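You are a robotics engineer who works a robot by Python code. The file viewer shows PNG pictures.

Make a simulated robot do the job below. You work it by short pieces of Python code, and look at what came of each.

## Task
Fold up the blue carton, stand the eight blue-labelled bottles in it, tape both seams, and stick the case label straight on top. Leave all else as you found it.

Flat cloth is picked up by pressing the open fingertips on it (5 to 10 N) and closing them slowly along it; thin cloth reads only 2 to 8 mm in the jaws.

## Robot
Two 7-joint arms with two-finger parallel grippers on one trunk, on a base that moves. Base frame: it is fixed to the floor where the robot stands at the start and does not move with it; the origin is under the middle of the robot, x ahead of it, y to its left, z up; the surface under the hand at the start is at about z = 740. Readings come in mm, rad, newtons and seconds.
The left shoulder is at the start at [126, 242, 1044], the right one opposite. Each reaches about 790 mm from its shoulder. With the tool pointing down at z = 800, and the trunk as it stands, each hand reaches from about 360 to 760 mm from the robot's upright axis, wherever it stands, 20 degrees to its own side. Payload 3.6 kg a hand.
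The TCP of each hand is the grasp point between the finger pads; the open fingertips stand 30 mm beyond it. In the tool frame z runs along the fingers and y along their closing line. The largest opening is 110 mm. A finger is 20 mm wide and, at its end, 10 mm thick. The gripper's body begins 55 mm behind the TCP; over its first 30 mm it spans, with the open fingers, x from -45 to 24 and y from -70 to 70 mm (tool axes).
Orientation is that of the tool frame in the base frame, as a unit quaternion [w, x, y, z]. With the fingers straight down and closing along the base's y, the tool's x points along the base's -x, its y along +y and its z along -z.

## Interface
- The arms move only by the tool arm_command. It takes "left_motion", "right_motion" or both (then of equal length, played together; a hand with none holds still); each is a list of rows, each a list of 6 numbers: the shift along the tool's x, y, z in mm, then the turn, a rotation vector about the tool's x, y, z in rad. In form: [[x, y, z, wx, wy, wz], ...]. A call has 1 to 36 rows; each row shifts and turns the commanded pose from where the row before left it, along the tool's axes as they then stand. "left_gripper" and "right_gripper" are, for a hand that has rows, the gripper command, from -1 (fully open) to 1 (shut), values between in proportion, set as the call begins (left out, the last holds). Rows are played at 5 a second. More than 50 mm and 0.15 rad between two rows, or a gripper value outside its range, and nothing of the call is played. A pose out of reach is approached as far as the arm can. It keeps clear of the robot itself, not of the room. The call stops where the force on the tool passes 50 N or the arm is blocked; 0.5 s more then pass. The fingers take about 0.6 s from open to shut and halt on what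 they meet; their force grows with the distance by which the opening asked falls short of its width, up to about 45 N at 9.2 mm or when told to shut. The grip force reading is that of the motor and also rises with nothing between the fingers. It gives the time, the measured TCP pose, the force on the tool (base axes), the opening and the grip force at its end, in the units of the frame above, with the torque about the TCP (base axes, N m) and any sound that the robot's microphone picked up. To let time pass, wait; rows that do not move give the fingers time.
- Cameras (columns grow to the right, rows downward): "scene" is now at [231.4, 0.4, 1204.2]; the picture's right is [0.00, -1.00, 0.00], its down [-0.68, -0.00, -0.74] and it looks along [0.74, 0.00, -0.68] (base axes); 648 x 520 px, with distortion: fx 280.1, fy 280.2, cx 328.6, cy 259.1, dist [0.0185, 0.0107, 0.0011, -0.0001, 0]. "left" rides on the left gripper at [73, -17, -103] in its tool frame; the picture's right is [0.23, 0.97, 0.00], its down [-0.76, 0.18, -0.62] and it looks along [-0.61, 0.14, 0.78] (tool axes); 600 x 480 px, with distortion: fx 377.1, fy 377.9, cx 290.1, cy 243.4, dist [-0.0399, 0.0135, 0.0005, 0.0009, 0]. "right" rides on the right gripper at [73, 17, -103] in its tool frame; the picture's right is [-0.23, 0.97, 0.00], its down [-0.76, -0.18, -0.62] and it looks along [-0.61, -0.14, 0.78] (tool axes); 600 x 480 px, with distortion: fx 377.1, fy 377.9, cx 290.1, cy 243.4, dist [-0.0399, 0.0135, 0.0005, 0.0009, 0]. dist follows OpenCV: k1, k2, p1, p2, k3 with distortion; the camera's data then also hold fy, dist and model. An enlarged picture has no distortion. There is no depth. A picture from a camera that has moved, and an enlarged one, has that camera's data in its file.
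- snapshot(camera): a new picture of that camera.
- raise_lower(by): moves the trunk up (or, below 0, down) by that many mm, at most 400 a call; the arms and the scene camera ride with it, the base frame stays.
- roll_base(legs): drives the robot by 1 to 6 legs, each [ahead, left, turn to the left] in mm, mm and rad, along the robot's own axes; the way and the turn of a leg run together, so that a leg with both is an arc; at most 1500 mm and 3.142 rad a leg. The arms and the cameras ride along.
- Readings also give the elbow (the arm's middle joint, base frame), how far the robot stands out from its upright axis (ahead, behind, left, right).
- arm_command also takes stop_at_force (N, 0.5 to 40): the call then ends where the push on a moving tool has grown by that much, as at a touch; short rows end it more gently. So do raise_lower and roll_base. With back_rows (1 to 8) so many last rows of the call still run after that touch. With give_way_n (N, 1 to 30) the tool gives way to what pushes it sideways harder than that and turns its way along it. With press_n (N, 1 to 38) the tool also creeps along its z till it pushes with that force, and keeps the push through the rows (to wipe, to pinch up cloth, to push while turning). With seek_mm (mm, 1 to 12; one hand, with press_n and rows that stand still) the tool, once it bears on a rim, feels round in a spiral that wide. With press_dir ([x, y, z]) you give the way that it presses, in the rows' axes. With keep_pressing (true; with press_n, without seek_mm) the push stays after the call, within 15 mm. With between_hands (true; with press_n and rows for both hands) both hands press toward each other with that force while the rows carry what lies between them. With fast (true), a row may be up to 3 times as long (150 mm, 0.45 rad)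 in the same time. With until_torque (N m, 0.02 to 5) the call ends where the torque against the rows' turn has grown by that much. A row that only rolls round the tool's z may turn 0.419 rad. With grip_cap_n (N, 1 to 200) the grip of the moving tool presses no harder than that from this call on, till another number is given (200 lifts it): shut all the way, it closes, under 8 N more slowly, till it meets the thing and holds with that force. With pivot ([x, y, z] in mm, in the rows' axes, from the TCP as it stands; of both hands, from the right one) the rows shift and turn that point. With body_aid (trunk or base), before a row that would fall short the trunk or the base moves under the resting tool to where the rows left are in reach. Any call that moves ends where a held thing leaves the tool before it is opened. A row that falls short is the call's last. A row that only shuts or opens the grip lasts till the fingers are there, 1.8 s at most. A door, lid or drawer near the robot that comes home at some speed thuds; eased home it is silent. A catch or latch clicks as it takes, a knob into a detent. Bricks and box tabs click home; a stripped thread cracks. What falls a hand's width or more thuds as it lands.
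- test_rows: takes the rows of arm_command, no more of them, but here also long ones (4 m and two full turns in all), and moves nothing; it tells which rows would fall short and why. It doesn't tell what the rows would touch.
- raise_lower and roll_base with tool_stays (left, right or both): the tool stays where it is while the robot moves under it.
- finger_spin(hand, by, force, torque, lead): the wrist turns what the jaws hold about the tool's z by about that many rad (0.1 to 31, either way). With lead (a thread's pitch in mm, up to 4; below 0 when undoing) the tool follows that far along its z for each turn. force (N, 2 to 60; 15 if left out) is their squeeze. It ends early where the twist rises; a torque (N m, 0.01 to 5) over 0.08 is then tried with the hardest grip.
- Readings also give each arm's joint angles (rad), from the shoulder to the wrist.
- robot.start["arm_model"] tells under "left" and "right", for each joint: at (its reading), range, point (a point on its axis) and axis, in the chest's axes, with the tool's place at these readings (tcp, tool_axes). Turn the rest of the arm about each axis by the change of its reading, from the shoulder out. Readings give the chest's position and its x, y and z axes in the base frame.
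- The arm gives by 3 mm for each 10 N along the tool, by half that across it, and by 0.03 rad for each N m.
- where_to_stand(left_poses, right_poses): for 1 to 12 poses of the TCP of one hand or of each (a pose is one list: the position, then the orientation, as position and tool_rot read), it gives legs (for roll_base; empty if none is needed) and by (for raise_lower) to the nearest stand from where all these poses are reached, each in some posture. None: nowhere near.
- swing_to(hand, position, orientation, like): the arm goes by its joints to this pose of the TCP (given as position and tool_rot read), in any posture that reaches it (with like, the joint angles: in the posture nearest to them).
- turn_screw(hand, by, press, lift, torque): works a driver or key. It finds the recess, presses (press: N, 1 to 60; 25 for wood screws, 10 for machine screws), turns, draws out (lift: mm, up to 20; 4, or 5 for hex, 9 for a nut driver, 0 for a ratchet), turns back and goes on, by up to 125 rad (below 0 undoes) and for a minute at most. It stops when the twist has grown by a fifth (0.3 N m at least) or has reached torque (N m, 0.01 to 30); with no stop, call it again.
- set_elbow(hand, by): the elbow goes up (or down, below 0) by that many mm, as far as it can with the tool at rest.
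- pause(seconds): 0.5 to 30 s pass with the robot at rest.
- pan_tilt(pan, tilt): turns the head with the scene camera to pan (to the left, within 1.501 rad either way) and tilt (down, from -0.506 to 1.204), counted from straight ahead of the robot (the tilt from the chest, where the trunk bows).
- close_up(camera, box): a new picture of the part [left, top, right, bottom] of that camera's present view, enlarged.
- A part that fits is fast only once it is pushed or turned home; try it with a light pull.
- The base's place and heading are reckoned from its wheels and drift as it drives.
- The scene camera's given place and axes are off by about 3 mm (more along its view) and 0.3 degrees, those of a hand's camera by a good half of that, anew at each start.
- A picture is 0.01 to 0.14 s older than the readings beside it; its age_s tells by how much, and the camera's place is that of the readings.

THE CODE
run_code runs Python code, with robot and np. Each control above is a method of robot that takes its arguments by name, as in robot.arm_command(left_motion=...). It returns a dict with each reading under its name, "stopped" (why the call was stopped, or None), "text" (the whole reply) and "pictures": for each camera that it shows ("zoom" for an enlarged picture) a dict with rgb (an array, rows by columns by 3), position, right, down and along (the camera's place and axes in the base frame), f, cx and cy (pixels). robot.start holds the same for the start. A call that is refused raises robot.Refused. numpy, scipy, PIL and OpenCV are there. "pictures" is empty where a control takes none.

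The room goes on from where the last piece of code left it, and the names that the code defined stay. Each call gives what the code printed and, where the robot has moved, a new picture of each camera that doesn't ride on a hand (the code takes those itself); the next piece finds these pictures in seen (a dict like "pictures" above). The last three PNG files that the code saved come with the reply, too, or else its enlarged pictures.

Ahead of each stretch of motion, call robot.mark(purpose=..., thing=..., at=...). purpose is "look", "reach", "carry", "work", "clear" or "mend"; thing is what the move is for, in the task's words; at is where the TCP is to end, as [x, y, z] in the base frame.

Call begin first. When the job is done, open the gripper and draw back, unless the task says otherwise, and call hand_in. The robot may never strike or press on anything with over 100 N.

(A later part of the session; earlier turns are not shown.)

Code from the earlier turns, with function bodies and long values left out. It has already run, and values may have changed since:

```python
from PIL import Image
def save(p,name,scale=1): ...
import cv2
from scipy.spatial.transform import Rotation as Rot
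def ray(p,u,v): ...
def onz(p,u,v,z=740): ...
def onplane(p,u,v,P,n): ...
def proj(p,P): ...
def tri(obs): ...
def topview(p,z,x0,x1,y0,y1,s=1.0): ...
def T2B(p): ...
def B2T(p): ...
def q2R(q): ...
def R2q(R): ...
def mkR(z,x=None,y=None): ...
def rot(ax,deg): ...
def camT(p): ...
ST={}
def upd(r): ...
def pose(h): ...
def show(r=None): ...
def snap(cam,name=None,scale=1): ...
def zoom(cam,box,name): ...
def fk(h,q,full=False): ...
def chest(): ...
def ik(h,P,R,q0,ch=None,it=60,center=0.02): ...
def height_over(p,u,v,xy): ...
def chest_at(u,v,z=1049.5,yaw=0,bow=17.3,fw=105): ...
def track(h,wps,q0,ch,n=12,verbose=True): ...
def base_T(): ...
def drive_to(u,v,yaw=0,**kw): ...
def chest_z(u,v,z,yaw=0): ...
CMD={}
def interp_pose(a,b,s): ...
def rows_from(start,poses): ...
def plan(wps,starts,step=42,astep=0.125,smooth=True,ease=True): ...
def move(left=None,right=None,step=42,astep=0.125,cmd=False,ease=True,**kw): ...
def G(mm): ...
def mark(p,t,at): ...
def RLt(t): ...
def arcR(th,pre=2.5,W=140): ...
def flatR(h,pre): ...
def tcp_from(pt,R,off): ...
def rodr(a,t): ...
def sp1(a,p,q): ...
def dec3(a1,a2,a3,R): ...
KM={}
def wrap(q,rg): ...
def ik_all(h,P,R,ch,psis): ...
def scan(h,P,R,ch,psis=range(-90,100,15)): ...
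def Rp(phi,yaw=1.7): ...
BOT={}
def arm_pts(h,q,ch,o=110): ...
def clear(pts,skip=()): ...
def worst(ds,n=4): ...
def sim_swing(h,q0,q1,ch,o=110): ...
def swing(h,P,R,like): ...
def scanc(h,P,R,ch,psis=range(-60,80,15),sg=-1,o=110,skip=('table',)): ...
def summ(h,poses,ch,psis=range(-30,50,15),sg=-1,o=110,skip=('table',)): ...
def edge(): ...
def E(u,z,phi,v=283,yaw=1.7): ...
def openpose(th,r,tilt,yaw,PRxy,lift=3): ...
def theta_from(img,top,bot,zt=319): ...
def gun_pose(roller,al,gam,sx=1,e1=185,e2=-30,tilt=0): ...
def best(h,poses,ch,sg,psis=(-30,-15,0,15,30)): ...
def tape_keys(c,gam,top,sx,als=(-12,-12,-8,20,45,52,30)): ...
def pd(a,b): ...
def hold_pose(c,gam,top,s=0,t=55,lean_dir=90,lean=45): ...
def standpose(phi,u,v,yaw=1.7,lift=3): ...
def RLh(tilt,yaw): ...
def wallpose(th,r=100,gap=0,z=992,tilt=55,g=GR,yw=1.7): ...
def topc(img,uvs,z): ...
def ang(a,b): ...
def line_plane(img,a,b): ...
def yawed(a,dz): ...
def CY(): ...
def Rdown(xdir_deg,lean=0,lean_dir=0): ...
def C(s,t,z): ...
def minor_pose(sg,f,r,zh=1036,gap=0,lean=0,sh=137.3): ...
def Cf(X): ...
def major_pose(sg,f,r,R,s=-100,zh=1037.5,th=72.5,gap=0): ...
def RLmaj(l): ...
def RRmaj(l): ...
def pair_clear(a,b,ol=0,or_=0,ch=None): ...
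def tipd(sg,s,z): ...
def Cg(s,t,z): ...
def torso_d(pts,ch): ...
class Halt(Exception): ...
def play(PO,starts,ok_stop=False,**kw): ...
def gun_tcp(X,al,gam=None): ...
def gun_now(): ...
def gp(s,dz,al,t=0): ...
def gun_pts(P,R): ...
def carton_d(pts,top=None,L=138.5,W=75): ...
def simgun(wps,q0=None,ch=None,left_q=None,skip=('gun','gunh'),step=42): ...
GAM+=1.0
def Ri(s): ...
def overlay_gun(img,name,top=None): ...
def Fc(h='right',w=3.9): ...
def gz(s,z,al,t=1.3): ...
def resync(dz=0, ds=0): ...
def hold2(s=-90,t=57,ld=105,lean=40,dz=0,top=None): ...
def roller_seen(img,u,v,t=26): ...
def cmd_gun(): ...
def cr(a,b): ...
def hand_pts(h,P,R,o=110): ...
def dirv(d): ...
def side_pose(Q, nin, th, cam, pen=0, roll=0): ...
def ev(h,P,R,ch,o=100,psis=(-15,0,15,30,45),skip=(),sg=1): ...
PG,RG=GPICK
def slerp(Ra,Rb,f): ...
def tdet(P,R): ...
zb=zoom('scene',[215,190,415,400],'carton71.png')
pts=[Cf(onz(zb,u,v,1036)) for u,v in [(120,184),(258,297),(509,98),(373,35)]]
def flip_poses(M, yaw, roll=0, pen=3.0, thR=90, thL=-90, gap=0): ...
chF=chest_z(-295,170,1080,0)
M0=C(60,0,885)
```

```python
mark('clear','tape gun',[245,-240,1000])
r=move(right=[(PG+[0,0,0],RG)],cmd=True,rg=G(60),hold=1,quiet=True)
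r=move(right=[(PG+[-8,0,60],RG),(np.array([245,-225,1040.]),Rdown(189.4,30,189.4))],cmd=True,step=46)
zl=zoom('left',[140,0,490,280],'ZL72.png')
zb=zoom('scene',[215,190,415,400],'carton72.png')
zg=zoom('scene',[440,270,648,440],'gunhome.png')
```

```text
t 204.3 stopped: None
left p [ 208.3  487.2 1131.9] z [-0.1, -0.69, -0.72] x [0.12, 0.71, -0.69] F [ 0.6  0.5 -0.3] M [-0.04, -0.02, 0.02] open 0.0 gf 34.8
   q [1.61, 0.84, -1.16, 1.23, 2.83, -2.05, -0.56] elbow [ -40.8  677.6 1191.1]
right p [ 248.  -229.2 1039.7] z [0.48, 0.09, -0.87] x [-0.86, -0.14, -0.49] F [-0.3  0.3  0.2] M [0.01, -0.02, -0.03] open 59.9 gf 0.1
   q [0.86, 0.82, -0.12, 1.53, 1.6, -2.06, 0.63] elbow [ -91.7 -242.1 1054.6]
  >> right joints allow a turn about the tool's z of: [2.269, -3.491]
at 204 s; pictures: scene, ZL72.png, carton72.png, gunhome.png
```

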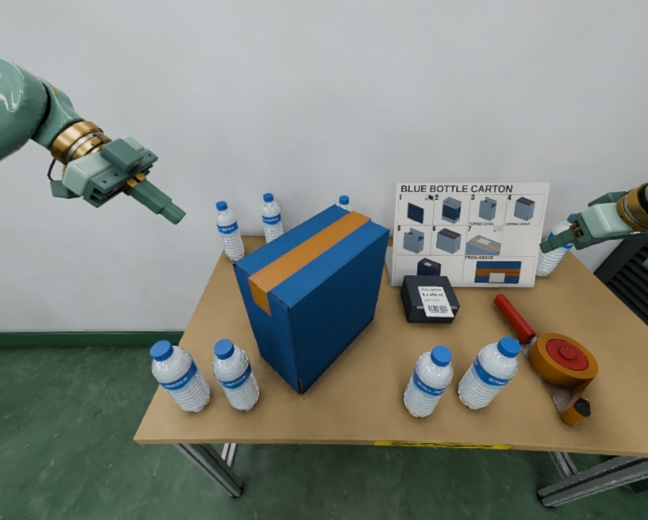

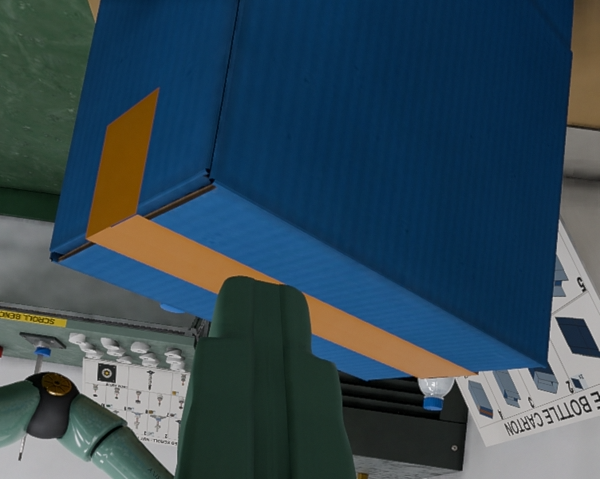

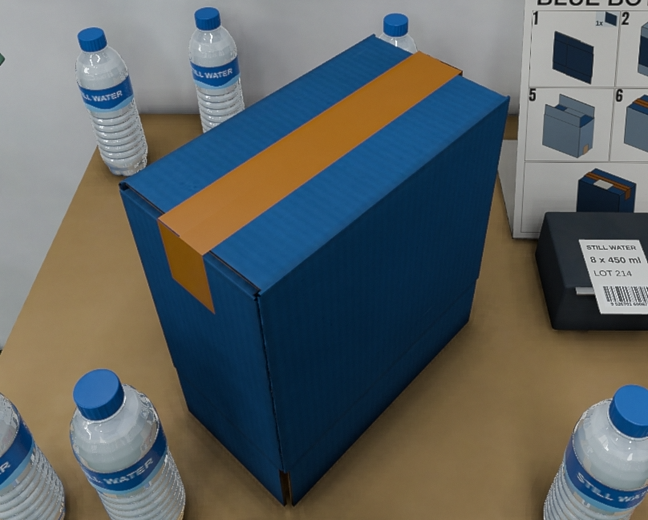

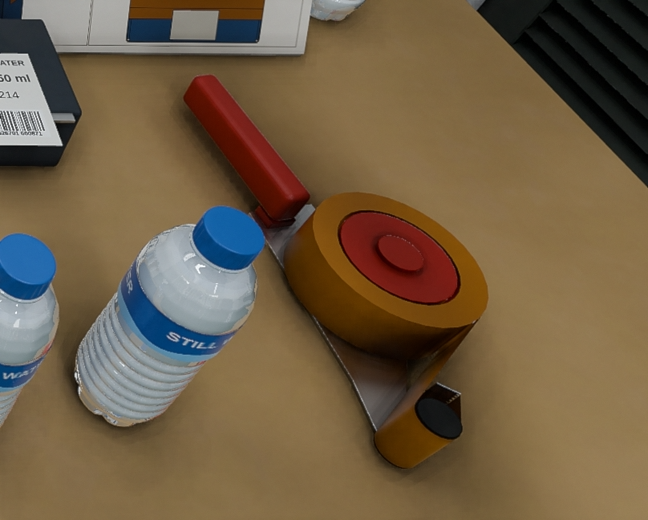

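```python
for a,b in [((211,178),(120,184)),((549,368),(374,35)),((51,258),(258,296))]:
    X=tri([(zl,*a),(zb,*b)]); X=X[0] if isinstance(X,tuple) else X
    print(Cf(X), Cf(onz(zl,*a,1036)),Cf(onz(zb,*b,1036)))
GUNREF={'roller':onz(zg,439,417,795),'hub':onz(zg,400,251,803),'hend':onz(zg,203,84,778)};print(GUNREF)
# bottles as seen from here
sc=snap('scene')
for k,px in {'b1':(440,354),'b2':(508,346),'b3':(224,347),'b4':(160.5,349.5),'b5':(343.5,198.5),'b6':(268,196.5),'b7':(221,204.5),'b8':(575,217)}.items(): print(k,onz(sc,*px,937).round(0),BOT[k].round(0))
```

```text
[-130.5   71.7 1038.3] [-129.6   68.8 1036. ] [-128.2   75.2 1036. ]
[ 142.2   80.1 1038.7] [ 155.2   74.8 1036. ] [ 143.9   81.8 1036. ]
[-129.2  -72.8 1039.3] [-126.3  -81.7 1036. ] [-127.2  -70.3 1036. ]
{'roller': array([  54.7, -251.8,  795. ]), 'hub': array([ 165.4, -290.2,  803. ]), 'hend': array([ 343.5, -238. ,  778. ])}
b1 [ 75.  40. 937.] [75. 38.]
b2 [ 93. -78. 937.] [ 92. -81.]
b3 [ 82. 402. 937.] [ 80. 402.]
b4 [ 77. 506. 937.] [ 76. 506.]
b5 [592. 187. 937.] [591. 185.]
b6 [601. 421. 937.] [605. 420.]
b7 [550. 551. 937.] [554. 550.]
b8 [ 496. -440.  937.] [ 495. -445.]
at 204 s; pictures: none, as the robot has not moved
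```

```python
CC=C(6,3.7,0);GAM=-40.4;print(CC,CY()[:,0])
def qs(h,P,R,ch,psi,sg=1):
    s=[s for s in ik_all(h,P,R,ch,[psi]) if s[1][5]*sg>0 and s[1][0]>0.2]
    return max(s,key=lambda x:x[2]) if s else None
res=[]
for bu,bv,yaw,cz in [(-292,v,y,z) for v in (140,170,200) for y in (-8,0) for z in (1010,1050,1090)]:
    ch=chest_z(bu,bv,cz,yaw)
    for s0 in (45,55,65):
        sc_=[]
        for gap in (0,30):
            p=flip_poses(C(s0,0,890),GAM,gap=gap,thR=92,thL=-88)
            for i,h in enumerate(('left','right')):
                for psi in (5,20):
                    s=qs(h,*p[i],ch,psi)
                    sc_.append(-99 if s is None else min(v for k,v in clear(arm_pts(h,s[1],ch,100)).items() if k[0]=='b'))
        res.append((min(sc_),(bu,bv,yaw,cz,s0),np.round(sc_).tolist()))
for x in sorted(res,key=lambda x:-x[0])[:10]: print(round(x[0]),x[1],x[2])
```

```text
[233.5 249.4   0. ] [ 0.8 -0.6  0. ]
23 (-292, 170, -8, 1090, 65) [33.0, 58.0, 23.0, 26.0, 26.0, 48.0, 24.0, 31.0]
22 (-292, 200, -8, 1050, 65) [32.0, 51.0, 24.0, 27.0, 28.0, 46.0, 22.0, 31.0]
22 (-292, 200, 0, 1010, 55) [33.0, 42.0, 25.0, 34.0, 28.0, 37.0, 22.0, 27.0]
21 (-292, 200, 0, 1050, 55) [34.0, 48.0, 24.0, 30.0, 28.0, 41.0, 21.0, 27.0]
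21 (-292, 200, 0, 1050, 65) [27.0, 42.0, 30.0, 36.0, 21.0, 34.0, 28.0, 35.0]
21 (-292, 200, 0, 1010, 65) [25.0, 35.0, 31.0, 40.0, 21.0, 30.0, 28.0, 34.0]
20 (-292, 170, -8, 1050, 55) [29.0, 50.0, 21.0, 29.0, 24.0, 43.0, 20.0, 26.0]
19 (-292, 200, 0, 1090, 55) [31.0, 48.0, 19.0, 25.0, 20.0, 37.0, 20.0, 25.0]
19 (-292, 140, -8, 1090, 55) [28.0, 51.0, 22.0, 27.0, 19.0, 43.0, 21.0, 26.0]
18 (-292, 170, 0, 1050, 55) [25.0, 41.0, 28.0, 38.0, 18.0, 33.0, 24.0, 27.0]
at 204 s; pictures: none, as the robot has not moved
```

```python
mark('reach','carton, to turn it over',C(58,0,890))
drive_to(-292,200,0)
r=upd(robot.raise_lower(by=-150)); show(); print(chest()[0], ST['stands out'])
for h in('left','right'): CMD[h]=pose(h)
def simswing(h,q1,o=100,extra=None,n=20,skip=(),q0=None,ch=None):
    ch=ch or chest();q0=np.array(ST[h+'_joint angles'] if q0 is None else q0);ds=[];oth='left' if h=='right' else 'right';op=arm_pts(oth,ST[oth+'_joint angles'],ch,100);path=[]
    for f in np.linspace(0,1,n):
        q=q0+(np.array(q1)-q0)*f;a=arm_pts(h,q,ch,o);d=clear(a,skip);d['carton']=(extra or carton_d)(a);d['other']=pd(a,op);d['torso']=torso_d(a[:-11],ch);ds.append(d);path.append(ch[1]@fk(h,q)[0]+ch[0])
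    path=np.array(path);L=path[-1]-path[0];dev=np.linalg.norm(np.cross(path-path[0],L/np.linalg.norm(L)),axis=1).max()
    print(h,'q0',q0.round(1).tolist(),'q1',np.round(q1,1).tolist(),worst(ds,4),'dev',round(dev),'zmin',round(path[:,2].min()),'len',round(np.linalg.norm(np.diff(path,axis=0),axis=1).sum()))
ch=chest()
for z,gap in((960,45),(1000,45),(1040,40)):
    p=flip_poses(C(58,0,z),GAM,gap=gap,thR=92,thL=-88)
    for i,h in enumerate(('left','right')):
        for psi in (20,30):
            s=qs(h,*p[i],ch,psi)
            if s: print(z,psi,end=' '); simswing(h,s[1])
```

```text
base [-295.324, 200.189, 0.0] stopped None
t 208.2 stopped: None
left p [251.7 459.9 981.5] z [-0.12, -0.68, -0.72] x [0.14, 0.71, -0.69] F [ 0.6 -0.4  0.1] M [0.01, 0.01, 0.0] open 0.0 gf 35.1
   q [1.58, 0.97, -0.9, 1.54, 2.8, -2.06, -0.39] elbow [  26.9  686.4 1008.9]
right p [ 279.8 -257.3  891.4] z [0.48, 0.08, -0.87] x [-0.86, -0.13, -0.49] F [-0.8  0.2  0.5] M [0.02, 0.04, -0.01] open 59.9 gf 0.0
   q [0.95, 1.26, -0.42, 1.78, 1.78, -1.64, 0.67] elbow [ -83.1 -336.2  978.8]
[-187.2  199.9 1052. ] [621.0, 314.0, 560.0, 605.0]
960 20 left q0 [1.6, 1.0, -0.9, 1.5, 2.8, -2.1, -0.4] q1 [1.9, 0.7, -2.0, 1.1, 0.0, 1.3, -0.8] [('carton', 43), ('b7', 65), ('b4', 69), ('b6', 79)] dev 176 zmin 942 len 486
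960 30 left q0 [1.6, 1.0, -0.9, 1.5, 2.8, -2.1, -0.4] q1 [2.0, 0.6, -2.2, 1.1, 0.2, 1.4, -0.9] [('carton', 43), ('b6', 65), ('b7', 69), ('b4', 74)] dev 160 zmin 935 len 466
960 20 right q0 [1.0, 1.3, -0.4, 1.8, 1.8, -1.6, 0.7] q1 [2.2, 1.0, -2.2, 2.0, 0.2, 0.9, -0.9] [('carton', -3), ('b2', 38), ('b1', 60), ('disp', 60)] dev 146 zmin 891 len 507
960 30 right q0 [1.0, 1.3, -0.4, 1.8, 1.8, -1.6, 0.7] q1 [2.3, 0.9, -2.5, 2.0, 0.4, 1.0, -1.1] [('carton', -15), ('b2', 38), ('disp', 53), ('label', 56)] dev 145 zmin 890 len 514
1000 20 left q0 [1.6, 1.0, -0.9, 1.5, 2.8, -2.1, -0.4] q1 [2.0, 0.7, -2.0, 1.2, 0.0, 1.3, -0.7] [('carton', 43), ('b7', 77), ('b4', 81), ('b6', 87)] dev 173 zmin 955 len 489
1000 30 left q0 [1.6, 1.0, -0.9, 1.5, 2.8, -2.1, -0.4] q1 [2.1, 0.6, -2.2, 1.2, 0.2, 1.4, -0.8] [('carton', 43), ('b7', 77), ('b6', 79), ('b4', 83)] dev 158 zmin 949 len 468
1000 20 right q0 [1.0, 1.3, -0.4, 1.8, 1.8, -1.6, 0.7] q1 [2.3, 1.0, -2.2, 2.0, 0.3, 0.9, -0.8] [('carton', -3), ('b2', 55), ('gun', 65), ('b1', 67)] dev 148 zmin 891 len 518
1000 30 right q0 [1.0, 1.3, -0.4, 1.8, 1.8, -1.6, 0.7] q1 [2.4, 0.9, -2.5, 2.0, 0.4, 1.0, -1.0] [('carton', -16), ('b2', 55), ('disp', 64), ('gun', 65)] dev 147 zmin 891 len 525
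1040 20 left q0 [1.6, 1.0, -0.9, 1.5, 2.8, -2.1, -0.4] q1 [2.1, 0.7, -2.0, 1.2, 0.0, 1.3, -0.6] [('carton', 38), ('b4', 89), ('b7', 93), ('b6', 103)] dev 173 zmin 965 len 495
1040 30 left q0 [1.6, 1.0, -0.9, 1.5, 2.8, -2.1, -0.4] q1 [2.2, 0.6, -2.2, 1.2, 0.2, 1.3, -0.7] [('carton', 38), ('b4', 90), ('b6', 92), ('b7', 94)] dev 160 zmin 961 len 474
1040 20 right q0 [1.0, 1.3, -0.4, 1.8, 1.8, -1.6, 0.7] q1 [2.4, 1.0, -2.2, 2.0, 0.3, 0.9, -0.7] [('carton', -8), ('gun', 65), ('gunh', 77), ('disp', 81)] dev 150 zmin 891 len 536
1040 30 right q0 [1.0, 1.3, -0.4, 1.8, 1.8, -1.6, 0.7] q1 [2.5, 0.9, -2.5, 2.0, 0.4, 1.0, -0.9] [('carton', -19), ('gun', 65), ('disp', 72), ('gunh', 77)] dev 148 zmin 891 len 540
at 208 s; pictures: scene
```

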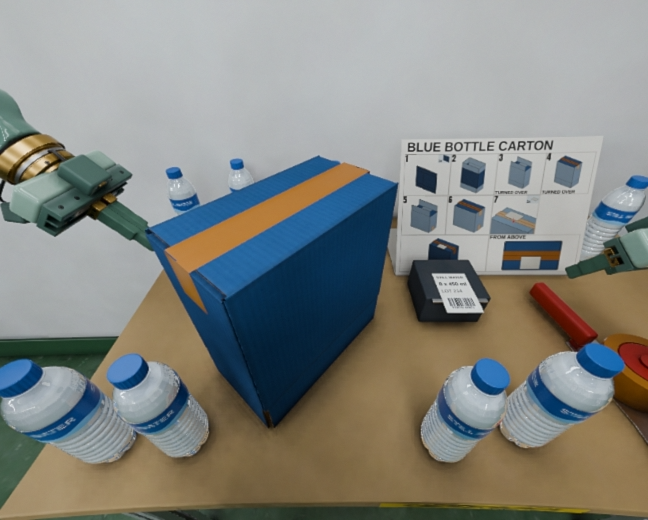

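```python
zb=zoom('scene',[125,140,425,440],'carton73.png')
p=flip_poses(C(58,0,890),GAM,gap=30,thR=92,thL=-88)
PRr=(np.array([235,-20,975.]),p[1][1])
for psi in (15,25):
    s=qs('right',*PRr,ch,psi); simswing('right',s[1])
sR=qs('right',*PRr,ch,20)
pl=flip_poses(C(58,0,960),GAM,gap=45,thR=92,thL=-88)[0]; sL=qs('left',*pl,ch,25); simswing('left',sL[1])
im=np.ascontiguousarray(zb['rgb'].astype(np.uint8)).copy()
def draw_box(img,name,z0=812,z1=1036,extra=()):
    im=np.ascontiguousarray(img['rgb'].astype(np.uint8)).copy()
    cs=[(-138.5,-75),(138.5,-75),(138.5,75),(-138.5,75)]
    L=[[C(s,t,z) for s,t in cs+cs[:1]] for z in(z0,z1)]+[[C(s,t,z0),C(s,t,z1)] for s,t in cs]+list(extra)
    for c in L:
        c=np.array(c);c=np.vstack([np.linspace(c[i],c[i+1],8) for i in range(len(c)-1)])
        cv2.polylines(im,[np.round(proj(img,c)*8).astype(np.int32)],False,(255,255,0),1,cv2.LINE_AA,3)
    Image.fromarray(im).save(name)
draw_box(zb,'carton73o.png')
```

```text
right q0 [1.0, 1.3, -0.4, 1.8, 1.8, -1.6, 0.7] q1 [2.1, 1.1, -2.2, 1.7, -0.1, 1.4, -0.8] [('gun', 65), ('gunh', 77), ('card', 83), ('carton', 84)] dev 158 zmin 891 len 456
right q0 [1.0, 1.3, -0.4, 1.8, 1.8, -1.6, 0.7] q1 [2.3, 1.0, -2.4, 1.7, 0.0, 1.4, -0.9] [('gun', 65), ('carton', 72), ('card', 73), ('disp', 75)] dev 156 zmin 891 len 457
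left q0 [1.6, 1.0, -0.9, 1.5, 2.8, -2.1, -0.4] q1 [2.0, 0.6, -2.1, 1.1, 0.1, 1.4, -0.8] [('carton', 43), ('b7', 66), ('b6', 71), ('b4', 72)] dev 168 zmin 939 len 475
at 208 s; pictures: carton73.png, carton73o.png
```

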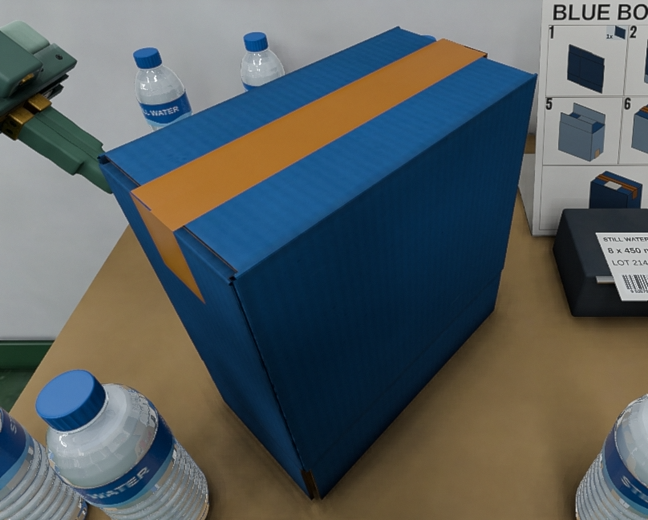

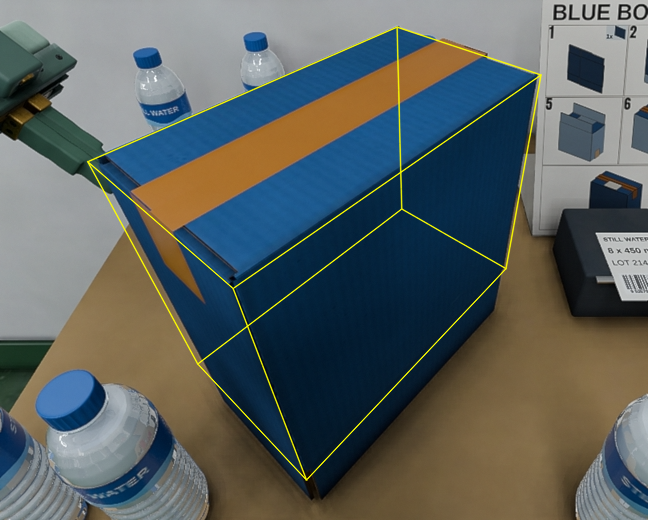

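```python
mark('reach','carton, to turn it over',pl[0]); swing('left',*pl,sL[1])
mark('reach','carton, to turn it over',PRr[0]); swing('right',*PRr,sR[1])
p30=flip_poses(C(58,0,890),GAM,gap=22,thR=92,thL=-88)
WR=[(np.array([222,60,935.]),p30[1][1]),p30[1]]; WL=[flip_poses(C(58,0,925),GAM,gap=30,thR=92,thL=-88)[0],p30[0]]
def simarm(h,wps,o=100,q0=None,ch=None,skip=(),extra=None,n=4,step=42,verbose=True):
    ch=ch or chest();q=np.array(q0 if q0 is not None else ST[h+'_joint angles']);P0,R0_=fk(h,q);st=(ch[1]@P0+ch[0],ch[1]@R0_)
    PO=plan({h:wps},{h:st},step,0.125)[h];ds=[];we=0;mg=9
    for P,R in PO:
        q,e,er,el=ik(h,P,R,q,ch,it=14);we=max(we,e+er*300);a=arm_pts(h,q,ch,o);d=clear(a,skip);d['torso']=torso_d(a[:-11],ch)
        if extra: d.update(extra(a,P,R))
        ds.append(d);mg=min(mg,np.minimum(q-KM[h]['rg'][:,0],KM[h]['rg'][:,1]-q).min())
    if verbose: print(h,'rows',len(PO),'ikerr',round(we),'mg %.2f'%mg,'q',q.round(1).tolist(),worst(ds,n))
    return q
simarm('left',WL,extra=lambda a,P,R:{'carton':carton_d(a)});simarm('right',WR,extra=lambda a,P,R:{'carton':carton_d(a)})
```

```text
t 212.3 stopped: None
left p [362.1 332.4 960.7] z [0.03, -1.0, 0.0] x [1.0, 0.03, -0.0] F [ 0.  -0.6  0.4] M [-0.03, -0.02, -0.01] open 0.0 gf 34.9
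   q [1.94, 0.66, -2.03, 1.15, 0.03, 1.33, -0.76] elbow [  96.7  609.6 1052.5]
right p [ 280.9 -257.4  889.7] z [0.48, 0.08, -0.87] x [-0.87, -0.13, -0.48] F [ 0.5  0.7 -0.4] M [0.0, 0.01, 0.0] open 59.9 gf 0.0
   q [0.95, 1.26, -0.42, 1.78, 1.78, -1.64, 0.67] elbow [ -83.1 -336.2  978.8]
t 216.1 stopped: None
left p [362.5 332.7 960.4] z [0.03, -1.0, 0.0] x [1.0, 0.03, 0.0] F [-0.7 -0.4  0.1] M [-0.03, -0.06, 0.01] open 0.0 gf 34.7
   q [1.94, 0.66, -2.03, 1.15, 0.03, 1.33, -0.76] elbow [  96.7  609.6 1052.5]
right p [235.3 -18.9 974.5] z [-0.04, 1.0, 0.0] x [1.0, 0.04, -0.0] F [ 0.5  0.  -0.8] M [0.0, 0.0, -0.01] open 59.9 gf 0.0
   q [2.16, 1.11, -2.2, 1.66, -0.1, 1.36, -0.79] elbow [ -11.2 -310.9 1075.3]
left rows 3 ikerr 0 mg 0.66 q [1.7, 0.7, -1.7, 1.2, -0.2, 1.2, -0.7] [('carton', 20), ('b4', 31), ('table', 85), ('b3', 112)]
right rows 5 ikerr 0 mg 0.57 q [1.6, 1.0, -1.7, 1.8, -0.2, 0.9, -0.7] [('carton', 20), ('b2', 22), ('label', 27), ('disp', 35)]
at 216 s; pictures: scene
```

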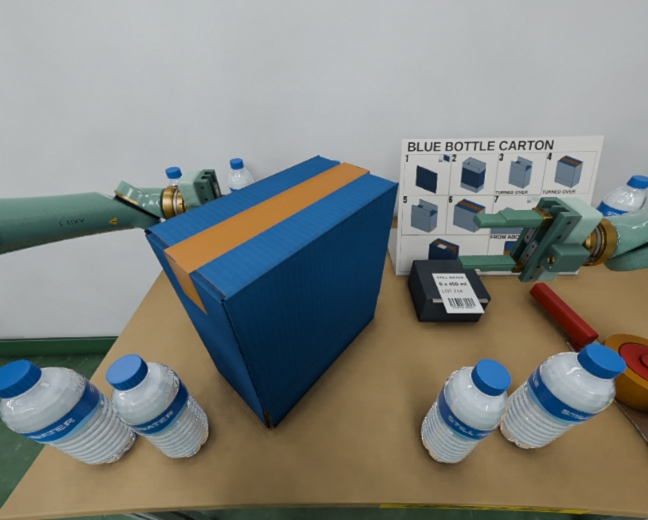

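```python
HZ1=zoom('scene',[450,170,648,320],'hand1.png');HP1=pose('right')
p10=flip_poses(C(58,0,890),GAM,gap=13,thR=92,thL=-88)
WR=[(np.array([232,70,935.]),p10[1][1]),p10[1]]; WL=[flip_poses(C(58,0,925),GAM,gap=28,thR=92,thL=-88)[0],p10[0]]
mark('reach','carton, to turn it over',p10[1][0])
r=move(left=WL,right=WR,lg=G(100),rg=G(100),step=30,hold=1)
ch=chest()
for h in('left','right'): print(h,worst([clear(arm_pts(h,ST[h+'_joint angles'],ch,100))],3))
c1=snap('left','L74.png',1.2);c2=snap('right','R74.png',1.2)
```

```text
t 218.0 stopped: None
left p [341.4 306.  890.7] z [0.04, -1.0, -0.0] x [1.0, 0.04, -0.0] F [ 0.1 -0.6  0.5] M [0.0, 0.02, 0.0] open 99.8 gf 0.1
   q [1.79, 0.64, -1.99, 1.2, 0.05, 1.24, -0.87] elbow [  96.6  608.2 1015.6]
right p [213.  112.4 888.6] z [-0.04, 1.0, -0.0] x [1.0, 0.04, -0.0] F [ 0.1 -0.   0.4] M [-0.03, -0.01, -0.03] open 99.9 gf 0.0
   q [1.83, 0.88, -2.03, 1.79, 0.14, 0.92, -0.94] elbow [  49.7 -263.9 1026.3]
  >> left joints allow a turn about the tool's z of: [2.618, -4.189]
  >> right joints allow a turn about the tool's z of: [4.363, -2.967]
left [('b4', 43), ('table', 84), ('b3', 116)]
right [('label', 24), ('b2', 31), ('disp', 33)]
at 218 s; pictures: scene, hand1.png, L74.png, R74.png
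```

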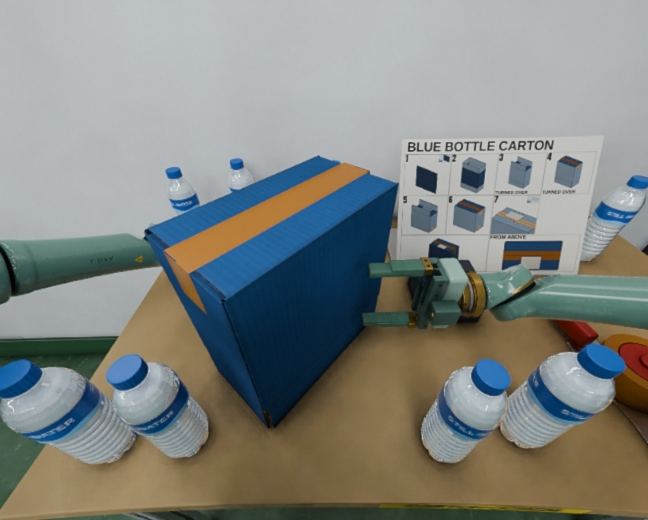

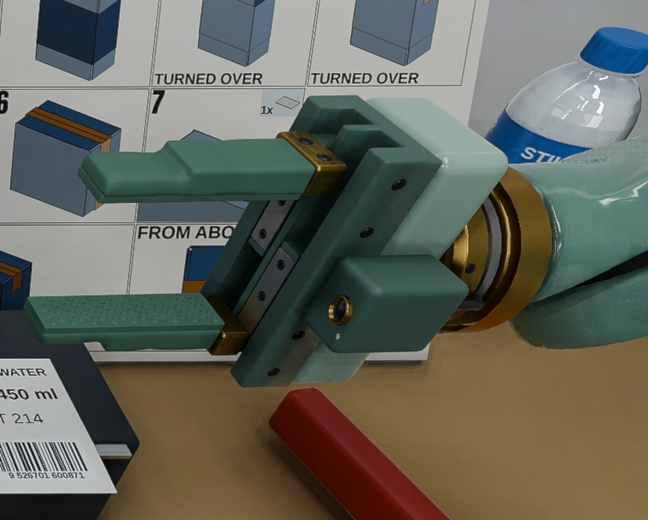

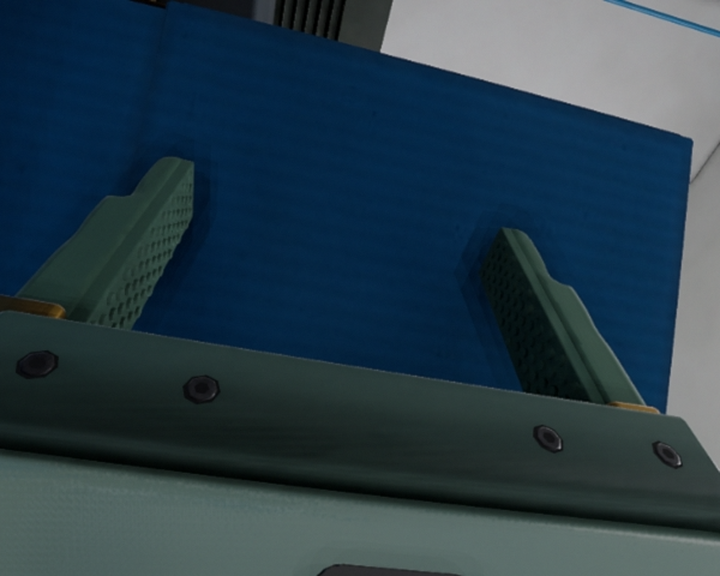

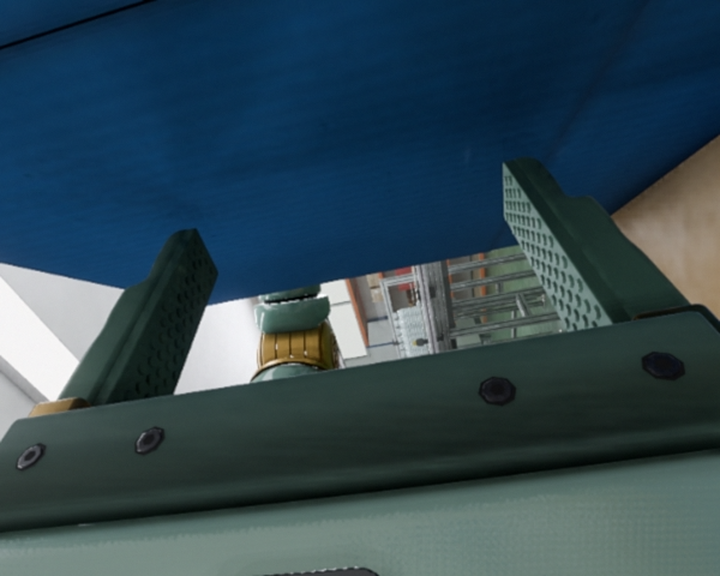

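```python
M0=C(58,0,890)
pg=flip_poses(M0,GAM,pen=2.5,thR=92,thL=-88)
r=move(left=[pg[0]],right=[pg[1]],step=5,hold=2)
def FF(): print('L',Fc('left',0),'R',Fc('right',0),'M',ST['left_torque'],ST['right_torque'])
FF()
```

```text
t 219.5 stopped: None
left p [334.1 302.  889.9] z [0.05, -1.0, -0.0] x [1.0, 0.05, -0.0] F [8.8 9.6 2.5] M [-0.03, 0.12, 0.21] open 99.9 gf 0.7
   q [1.79, 0.66, -1.98, 1.26, 0.08, 1.18, -0.87] elbow [  94.8  613.8 1012.3]
right p [222.8 125.8 888.9] z [-0.03, 1.0, -0.01] x [1.0, 0.03, 0.0] F [-8.2 -9.2 -0.5] M [-0.02, 0.04, 0.09] open 99.9 gf 0.8
   q [1.82, 0.84, -2.01, 1.76, 0.16, 0.9, -0.93] elbow [  59.7 -259.5 1023.4]
  >> left_mean force: [7.66, 10.2, 2.78]
  >> right_mean force: [-6.68, -11.14, -0.52]
  >> left joints allow a turn about the tool's z of: [2.618, -4.189]
  >> right joints allow a turn about the tool's z of: [4.363, -2.967]
L [ 1.1 12.7  2.8] R [  0.2 -13.   -0.5] M [-0.05, 0.11, 0.21] [-0.03, 0.04, 0.09]
at 220 s; pictures: scene
```

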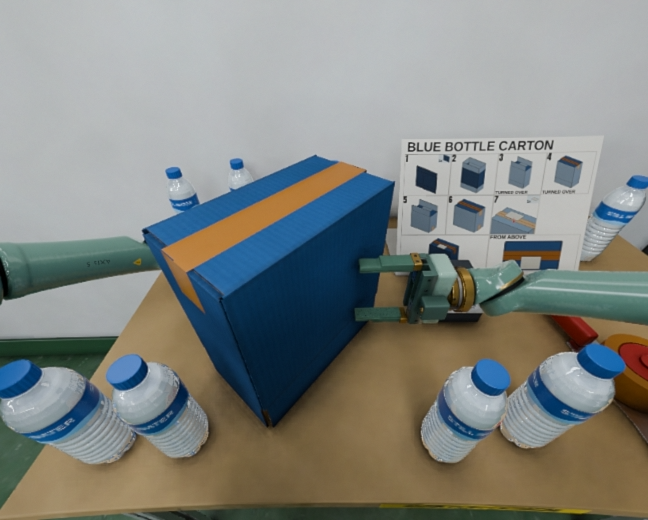

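```python
MF=np.array([280,205,995.])
seq=[flip_poses(M0+[0,0,30],GAM,pen=2.5,thR=92,thL=-88)]
for f in (.25,.5,.75,1):
    seq.append(flip_poses(M0+[0,0,30]+(MF-M0-[0,0,30])*f,GAM*(1-f),pen=2.5+0.9*f,thR=92-2*f,thL=-88-2*f))
WL=[s[0] for s in seq];WR=[s[1] for s in seq]
simarm('left',WL);simarm('right',WR)
mark('work','carton, turning it over',WR[-1][0])
r=move(left=WL,right=WR,cmd=True,step=16,hold=2)
print(ST['left_mean force'],ST['right_mean force'])
```

```text
left rows 4 ikerr 0 mg 0.68 q [1.8, 0.9, -1.7, 1.6, -0.2, 1.0, -0.5] [('b4', 51), ('table', 107), ('b3', 123), ('b6', 138)]
right rows 5 ikerr 0 mg 0.64 q [1.8, 0.9, -1.7, 1.6, -0.2, 1.0, -0.4] [('b2', 31), ('label', 40), ('disp', 49), ('b1', 73)]
t 222.0 stopped: None
left p [279.6 311.8 994.4] z [0.01, -1.0, 0.01] x [1.0, 0.01, -0.0] F [ 2.  17.2  0.4] M [-0.37, 0.03, 0.25] open 100.2 gf 0.7
   q [2.08, 0.87, -2.05, 1.64, 0.13, 1.03, -0.7] elbow [  52.   663.8 1082.6]
right p [281.  100.9 995.7] z [-0.0, 1.0, -0.01] x [1.0, 0.0, 0.01] F [ -1.9 -17.2  -2. ] M [-0.07, -0.17, 0.26] open 99.9 gf 0.0
   q [2.08, 0.83, -2.03, 1.62, 0.12, 1.02, -0.69] elbow [  56.3 -254.5 1081.6]
  >> left_mean force: [-0.42, 17.42, 1.48]
  >> right_mean force: [0.56, -17.83, -2.55]
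  >> left joints allow a turn about the tool's z of: [3.142, -4.014]
  >> right joints allow a turn about the tool's z of: [4.014, -3.142]
[-0.42, 17.42, 1.48] [0.56, -17.83, -2.55]
at 222 s; pictures: scene
```

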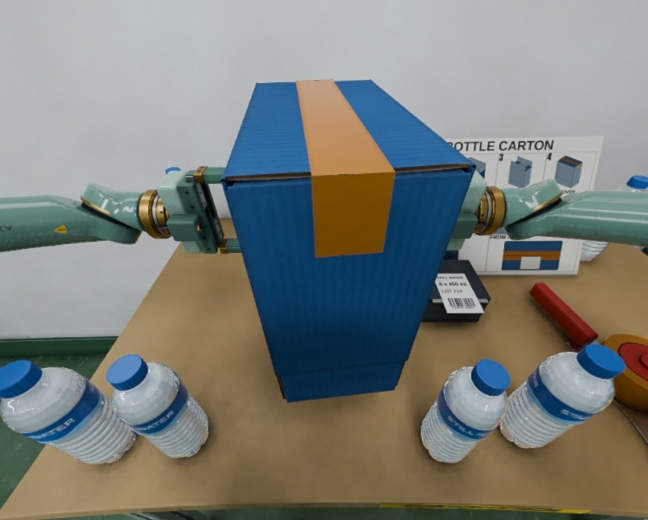

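```python
seq=[flip_poses(MF,0,a,pen=2.8) for a in (30,60,90,120,150,180)]
WL=[s[0] for s in seq];WR=[s[1] for s in seq]
t_=move(left=WL,right=WR,cmd=True,test=True)
if 'every row' in t_['text']:
    r=move(left=WL,right=WR,cmd=True,astep=0.13,hold=2)
    print(ST['left_mean force'],ST['right_mean force'])
    c1=snap('left','L75.png',1.2);c2=snap('right','R75.png',1.2)
```

```text
every row is in reach
t 227.8 stopped: None
left p [279.  311.2 995.1] z [-0.01, -1.0, 0.0] x [-1.0, 0.01, -0.0] F [-1.3 13.6  1.5] M [-0.26, 0.04, -0.22] open 100.3 gf 0.4
   q [2.18, 0.81, -2.22, 1.63, 0.25, 1.1, 2.31] elbow [  57.2  651.6 1104.3]
right p [283.7 100.5 993.7] z [0.01, 1.0, -0.01] x [-1.0, 0.01, 0.0] F [  2.7 -12.5  -3.9] M [-0.21, 0.07, -0.19] open 99.9 gf 0.0
   q [2.18, 0.78, -2.2, 1.63, 0.27, 1.05, 2.33] elbow [  61.7 -247.4 1102.3]
  >> left_mean force: [-3.72, 11.65, 1.79]
  >> right_mean force: [3.9, -12.0, -3.09]
  >> left joints allow a turn about the tool's z of: [6.283, -0.873]
  >> right joints allow a turn about the tool's z of: [0.873, -6.283]
[-3.72, 11.65, 1.79] [3.9, -12.0, -3.09]
at 228 s; pictures: scene, L75.png, R75.png
```

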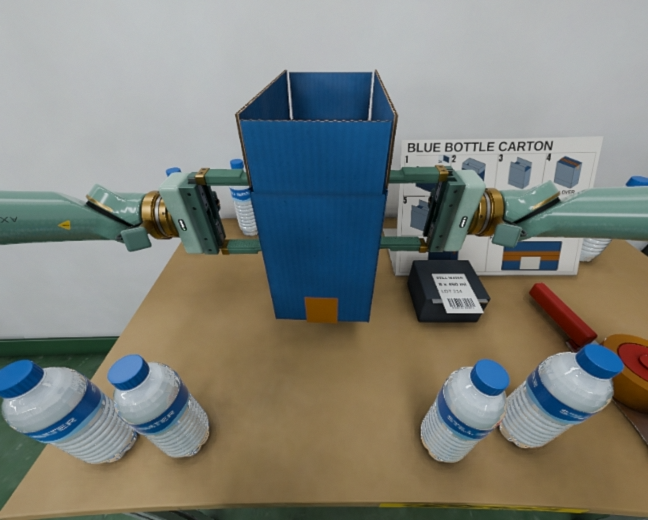

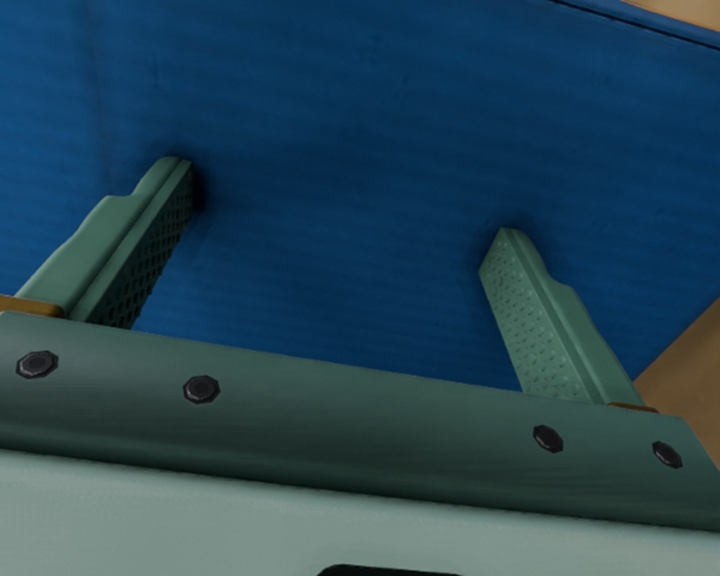

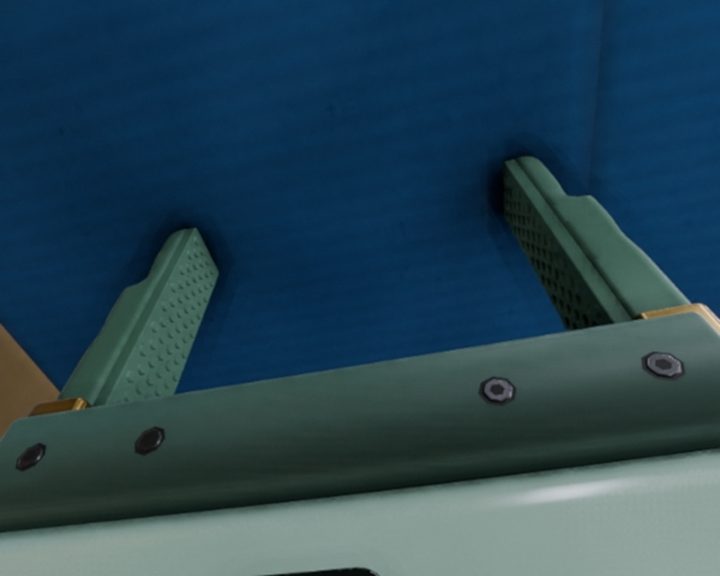

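```python
zb=zoom('scene',[150,55,490,335],'carton76.png')
zt=zoom('scene',[225,55,410,205],'carton76t.png')
zm=zoom('scene',[235,185,420,335],'carton76b.png')
```

```text
at 228 s; pictures: carton76.png, carton76t.png, carton76b.png
```

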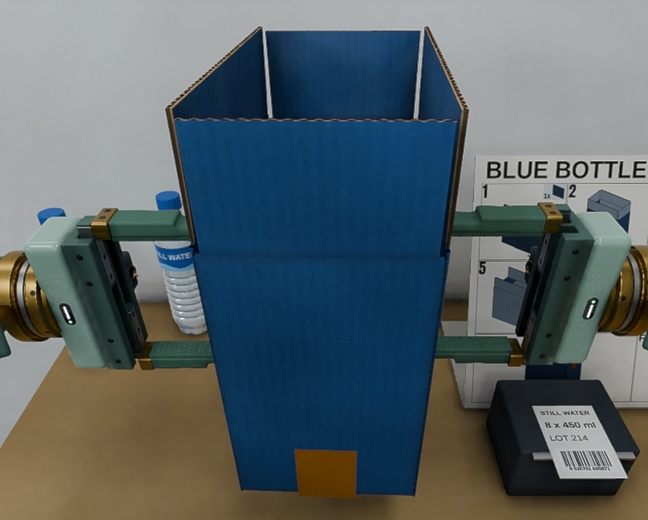

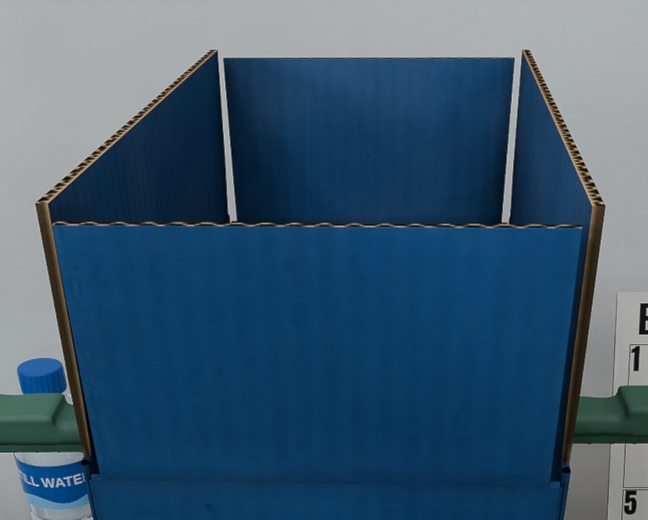

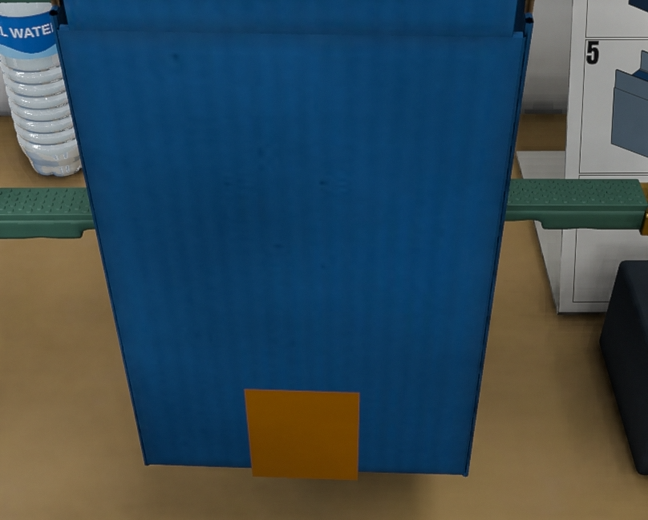

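```python
from scipy.optimize import least_squares
def fit_pose(obs,x0,free=None):
    def f(x):
        Rr=Rot.from_euler('zyx',x[3:6],degrees=True).as_matrix()
        return np.concatenate([proj(img,[x[:3]+Rr@np.array(m,float)])[0]-np.array(px) for img,px,m in obs])
    s=least_squares(f,x0);print(s.x.round(1),'res',f(s.x).round(1));return s.x
obs=[(zt,(43,203),(-133.5,73.5,298.5)),(zt,(598,205),(-133.5,-73.5,298.5)),(zt,(213,51),(133.5,73.5,298.5)),(zt,(526,51),(133.5,-73.5,298.5)),(zm,(145,464),(-137,74,4)),(zm,(468,474),(-137,-74,4))]
x=fit_pose(obs,[340,205,846,0,0,0])
```

```text
[344.5 201.8 840.6  -3.2   0.7  -0.4] res [-5.8 -0.3  4.9  1.2 -1.7  3.   1.4  2.7  0.5 -5.   1.1 -2.1]
at 228 s; pictures: none, as the robot has not moved
```

```python
seq=[flip_poses([255,208,z_],0,180,pen=2.6) for z_ in (915,897)]
WL=[s[0] for s in seq];WR=[s[1] for s in seq]
simarm('left',WL);simarm('right',WR)
mark('carry','carton, upright on the table',WR[-1][0])
r=move(left=WL,right=WR,cmd=True,step=22,quiet=True)
pp=flip_poses([255,208,889.5],0,180,pen=2.6)
r=move(left=[pp[0]],right=[pp[1]],cmd=True,step=4,hold=2)
print(np.array(ST['left_mean force'])+ST['right_mean force'])
```

```text
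left rows 4 ikerr 0 mg 0.45 q [1.8, 0.9, -2.0, 1.6, 0.0, 1.0, 2.3] [('b3', 46), ('b4', 51), ('table', 92), ('b7', 213)]
right rows 4 ikerr 0 mg 0.46 q [1.8, 0.8, -2.0, 1.6, 0.1, 1.0, 2.3] [('label', 28), ('disp', 31), ('b2', 49), ('b1', 56)]
t 230.6 stopped: None
left p [251.7 313.9 889.6] z [-0.0, -1.0, 0.01] x [-1.0, 0.0, -0.01] F [-3.6 12.1  4. ] M [-0.31, -0.15, -0.2] open 99.9 gf 0.1
   q [1.92, 0.84, -2.15, 1.64, 0.19, 1.08, 2.12] elbow [  59.2  658.6 1038.9]
right p [255.8 102.9 891.4] z [0.01, 1.0, -0.0] x [-1.0, 0.01, -0.01] F [  1.3 -11.6  -1. ] M [-0.04, -0.18, -0.16] open 99.9 gf 1.1
   q [1.96, 0.79, -2.2, 1.65, 0.28, 1.03, 2.09] elbow [  67.7 -245.5 1044.6]
  >> left_mean force: [-3.27, 10.79, 3.67]
  >> right_mean force: [3.14, -11.06, -1.18]
  >> left joints allow a turn about the tool's z of: [5.934, -1.047]
  >> right joints allow a turn about the tool's z of: [1.222, -6.109]
[-0.1 -0.3  2.5]
at 231 s; pictures: scene
```

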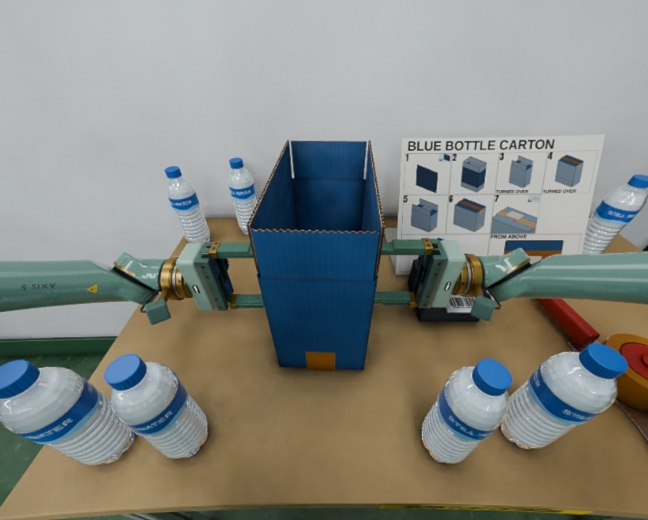

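```python
def tip_pose(tip,R,d=24): return (np.array(tip,float)-d*R[:,2],R)
def Rsp(h,yaw,lean):  # pointing down, camera toward -s, wrist leaning outward by lean
    return Rdown(yaw+180,lean,yaw+(90 if h=='left' else -90))
CC=np.array([319,205,0.]);GAM=-3.
print(Rsp('left',0,20).round(2),Rsp('right',0,20).round(2))
```

```text
[[-1.   0.  -0. ]
 [ 0.   0.9 -0.3]
 [ 0.  -0.3 -0.9]] [[-1.   0.  -0. ]
 [ 0.   0.9  0.3]
 [ 0.   0.3 -0.9]]
at 231 s; pictures: none, as the robot has not moved
```

```python
def open_carton_d(pts,top=1037): return carton_d(pts,top=top)
pp=flip_poses([255,208,892],0,180,pen=0,gap=25)
WL=[pp[0],tip_pose(C(-40,125,1000),Rsp('left',GAM,65)),tip_pose(C(-15,100,1070),Rsp('left',GAM,38)),tip_pose(C(0,50,1072),Rsp('left',GAM,20))]
WR=[pp[1],tip_pose(C(-40,-125,1000),Rsp('right',GAM,65)),tip_pose(C(-15,-100,1070),Rsp('right',GAM,38)),tip_pose(C(0,-50,1072),Rsp('right',GAM,20))]
ex=lambda a,P,R:{'carton':open_carton_d(a)}
ql=simarm('left',WL,o=0,extra=ex);qr=simarm('right',WR,o=0,extra=ex);print(pd(arm_pts('left',ql,chest(),0),arm_pts('right',qr,chest(),0)))
def spread(h,Cc,yaw,phi,lean,rho=52,s=0):
    sg=1 if h=='left' else -1;f=np.radians(phi);t=73+rho*np.sin(f)-11*np.cos(f);z=963+rho*np.cos(f)+11*np.sin(f)
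    return tip_pose(np.array([Cc[0],Cc[1],0])+rot([0,0,1],yaw)@np.array([s,sg*t,z]),Rsp(h,yaw,lean))
CF=np.array([268,228.]);YF=-43
def sweep(h):
    l0=20;l1=-8 if h=='left' else 8
    W=[tip_pose(C(0,48*(1 if h=='left' else -1),1018),Rsp(h,GAM,20)),spread(h,CC,GAM,0,20),spread(h,CC,GAM,25,18)]
    for f in(.25,.5,.75,1): W.append(spread(h,CC[:2]+(CF-CC[:2])*f,GAM+(YF-GAM)*f,25+25*f,18+(l1-18)*f*0.8))
    return W+[spread(h,CF,YF,p,l1) for p in(70,90,108)]
simarm('left',sweep('left'),o=0,q0=ql);simarm('right',sweep('right'),o=0,q0=qr)
t_=move(left=WL+sweep('left'),right=WR+sweep('right'),cmd=True,test=True)
```

```text
left rows 12 ikerr 14 mg 0.01 q [2.7, 0.1, -2.5, 1.0, -0.7, 1.7, 3.0] [('carton', 21), ('b3', 50), ('b4', 60), ('table', 94)]
right rows 12 ikerr 87 mg 0.01 q [2.8, 0.0, -2.6, 1.1, -0.5, 1.6, 3.0] [('carton', 22), ('disp', 26), ('label', 26), ('b2', 46)]
44.60221252453809
left rows 12 ikerr 42 mg 0.01 q [2.3, 0.3, -1.8, 1.2, -1.9, 1.9, 2.6] [('b4', 124), ('b3', 135), ('table', 210), ('b5', 236)]
right rows 11 ikerr 507 mg 0.01 q [3.0, -0.2, -2.6, 2.1, 0.4, 1.1, 3.0] [('torso', 33), ('b1', 92), ('b3', 126), ('table', 146)]
left hand would fall short: row 12 (row 12: joint 3, 7 at its end (1 is at the shoulder); short by 20.0 mm and 0.017 rad; another posture of the arm reaches the last pose; with body_aid the robot looks for a place from which the rows are in reach)
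right hand would fall short: row 8, 9, 10, 11, 14, 15, 16, 17, 18, 19, 20 (row 8: joint 3, 7 at its end (1 is at the shoulder); short by 9.0 mm and 0.052 rad; another posture of the arm reaches the last pose; with body_aid the robot looks for a place from which the rows are in reach)
at 231 s; pictures: scene
```

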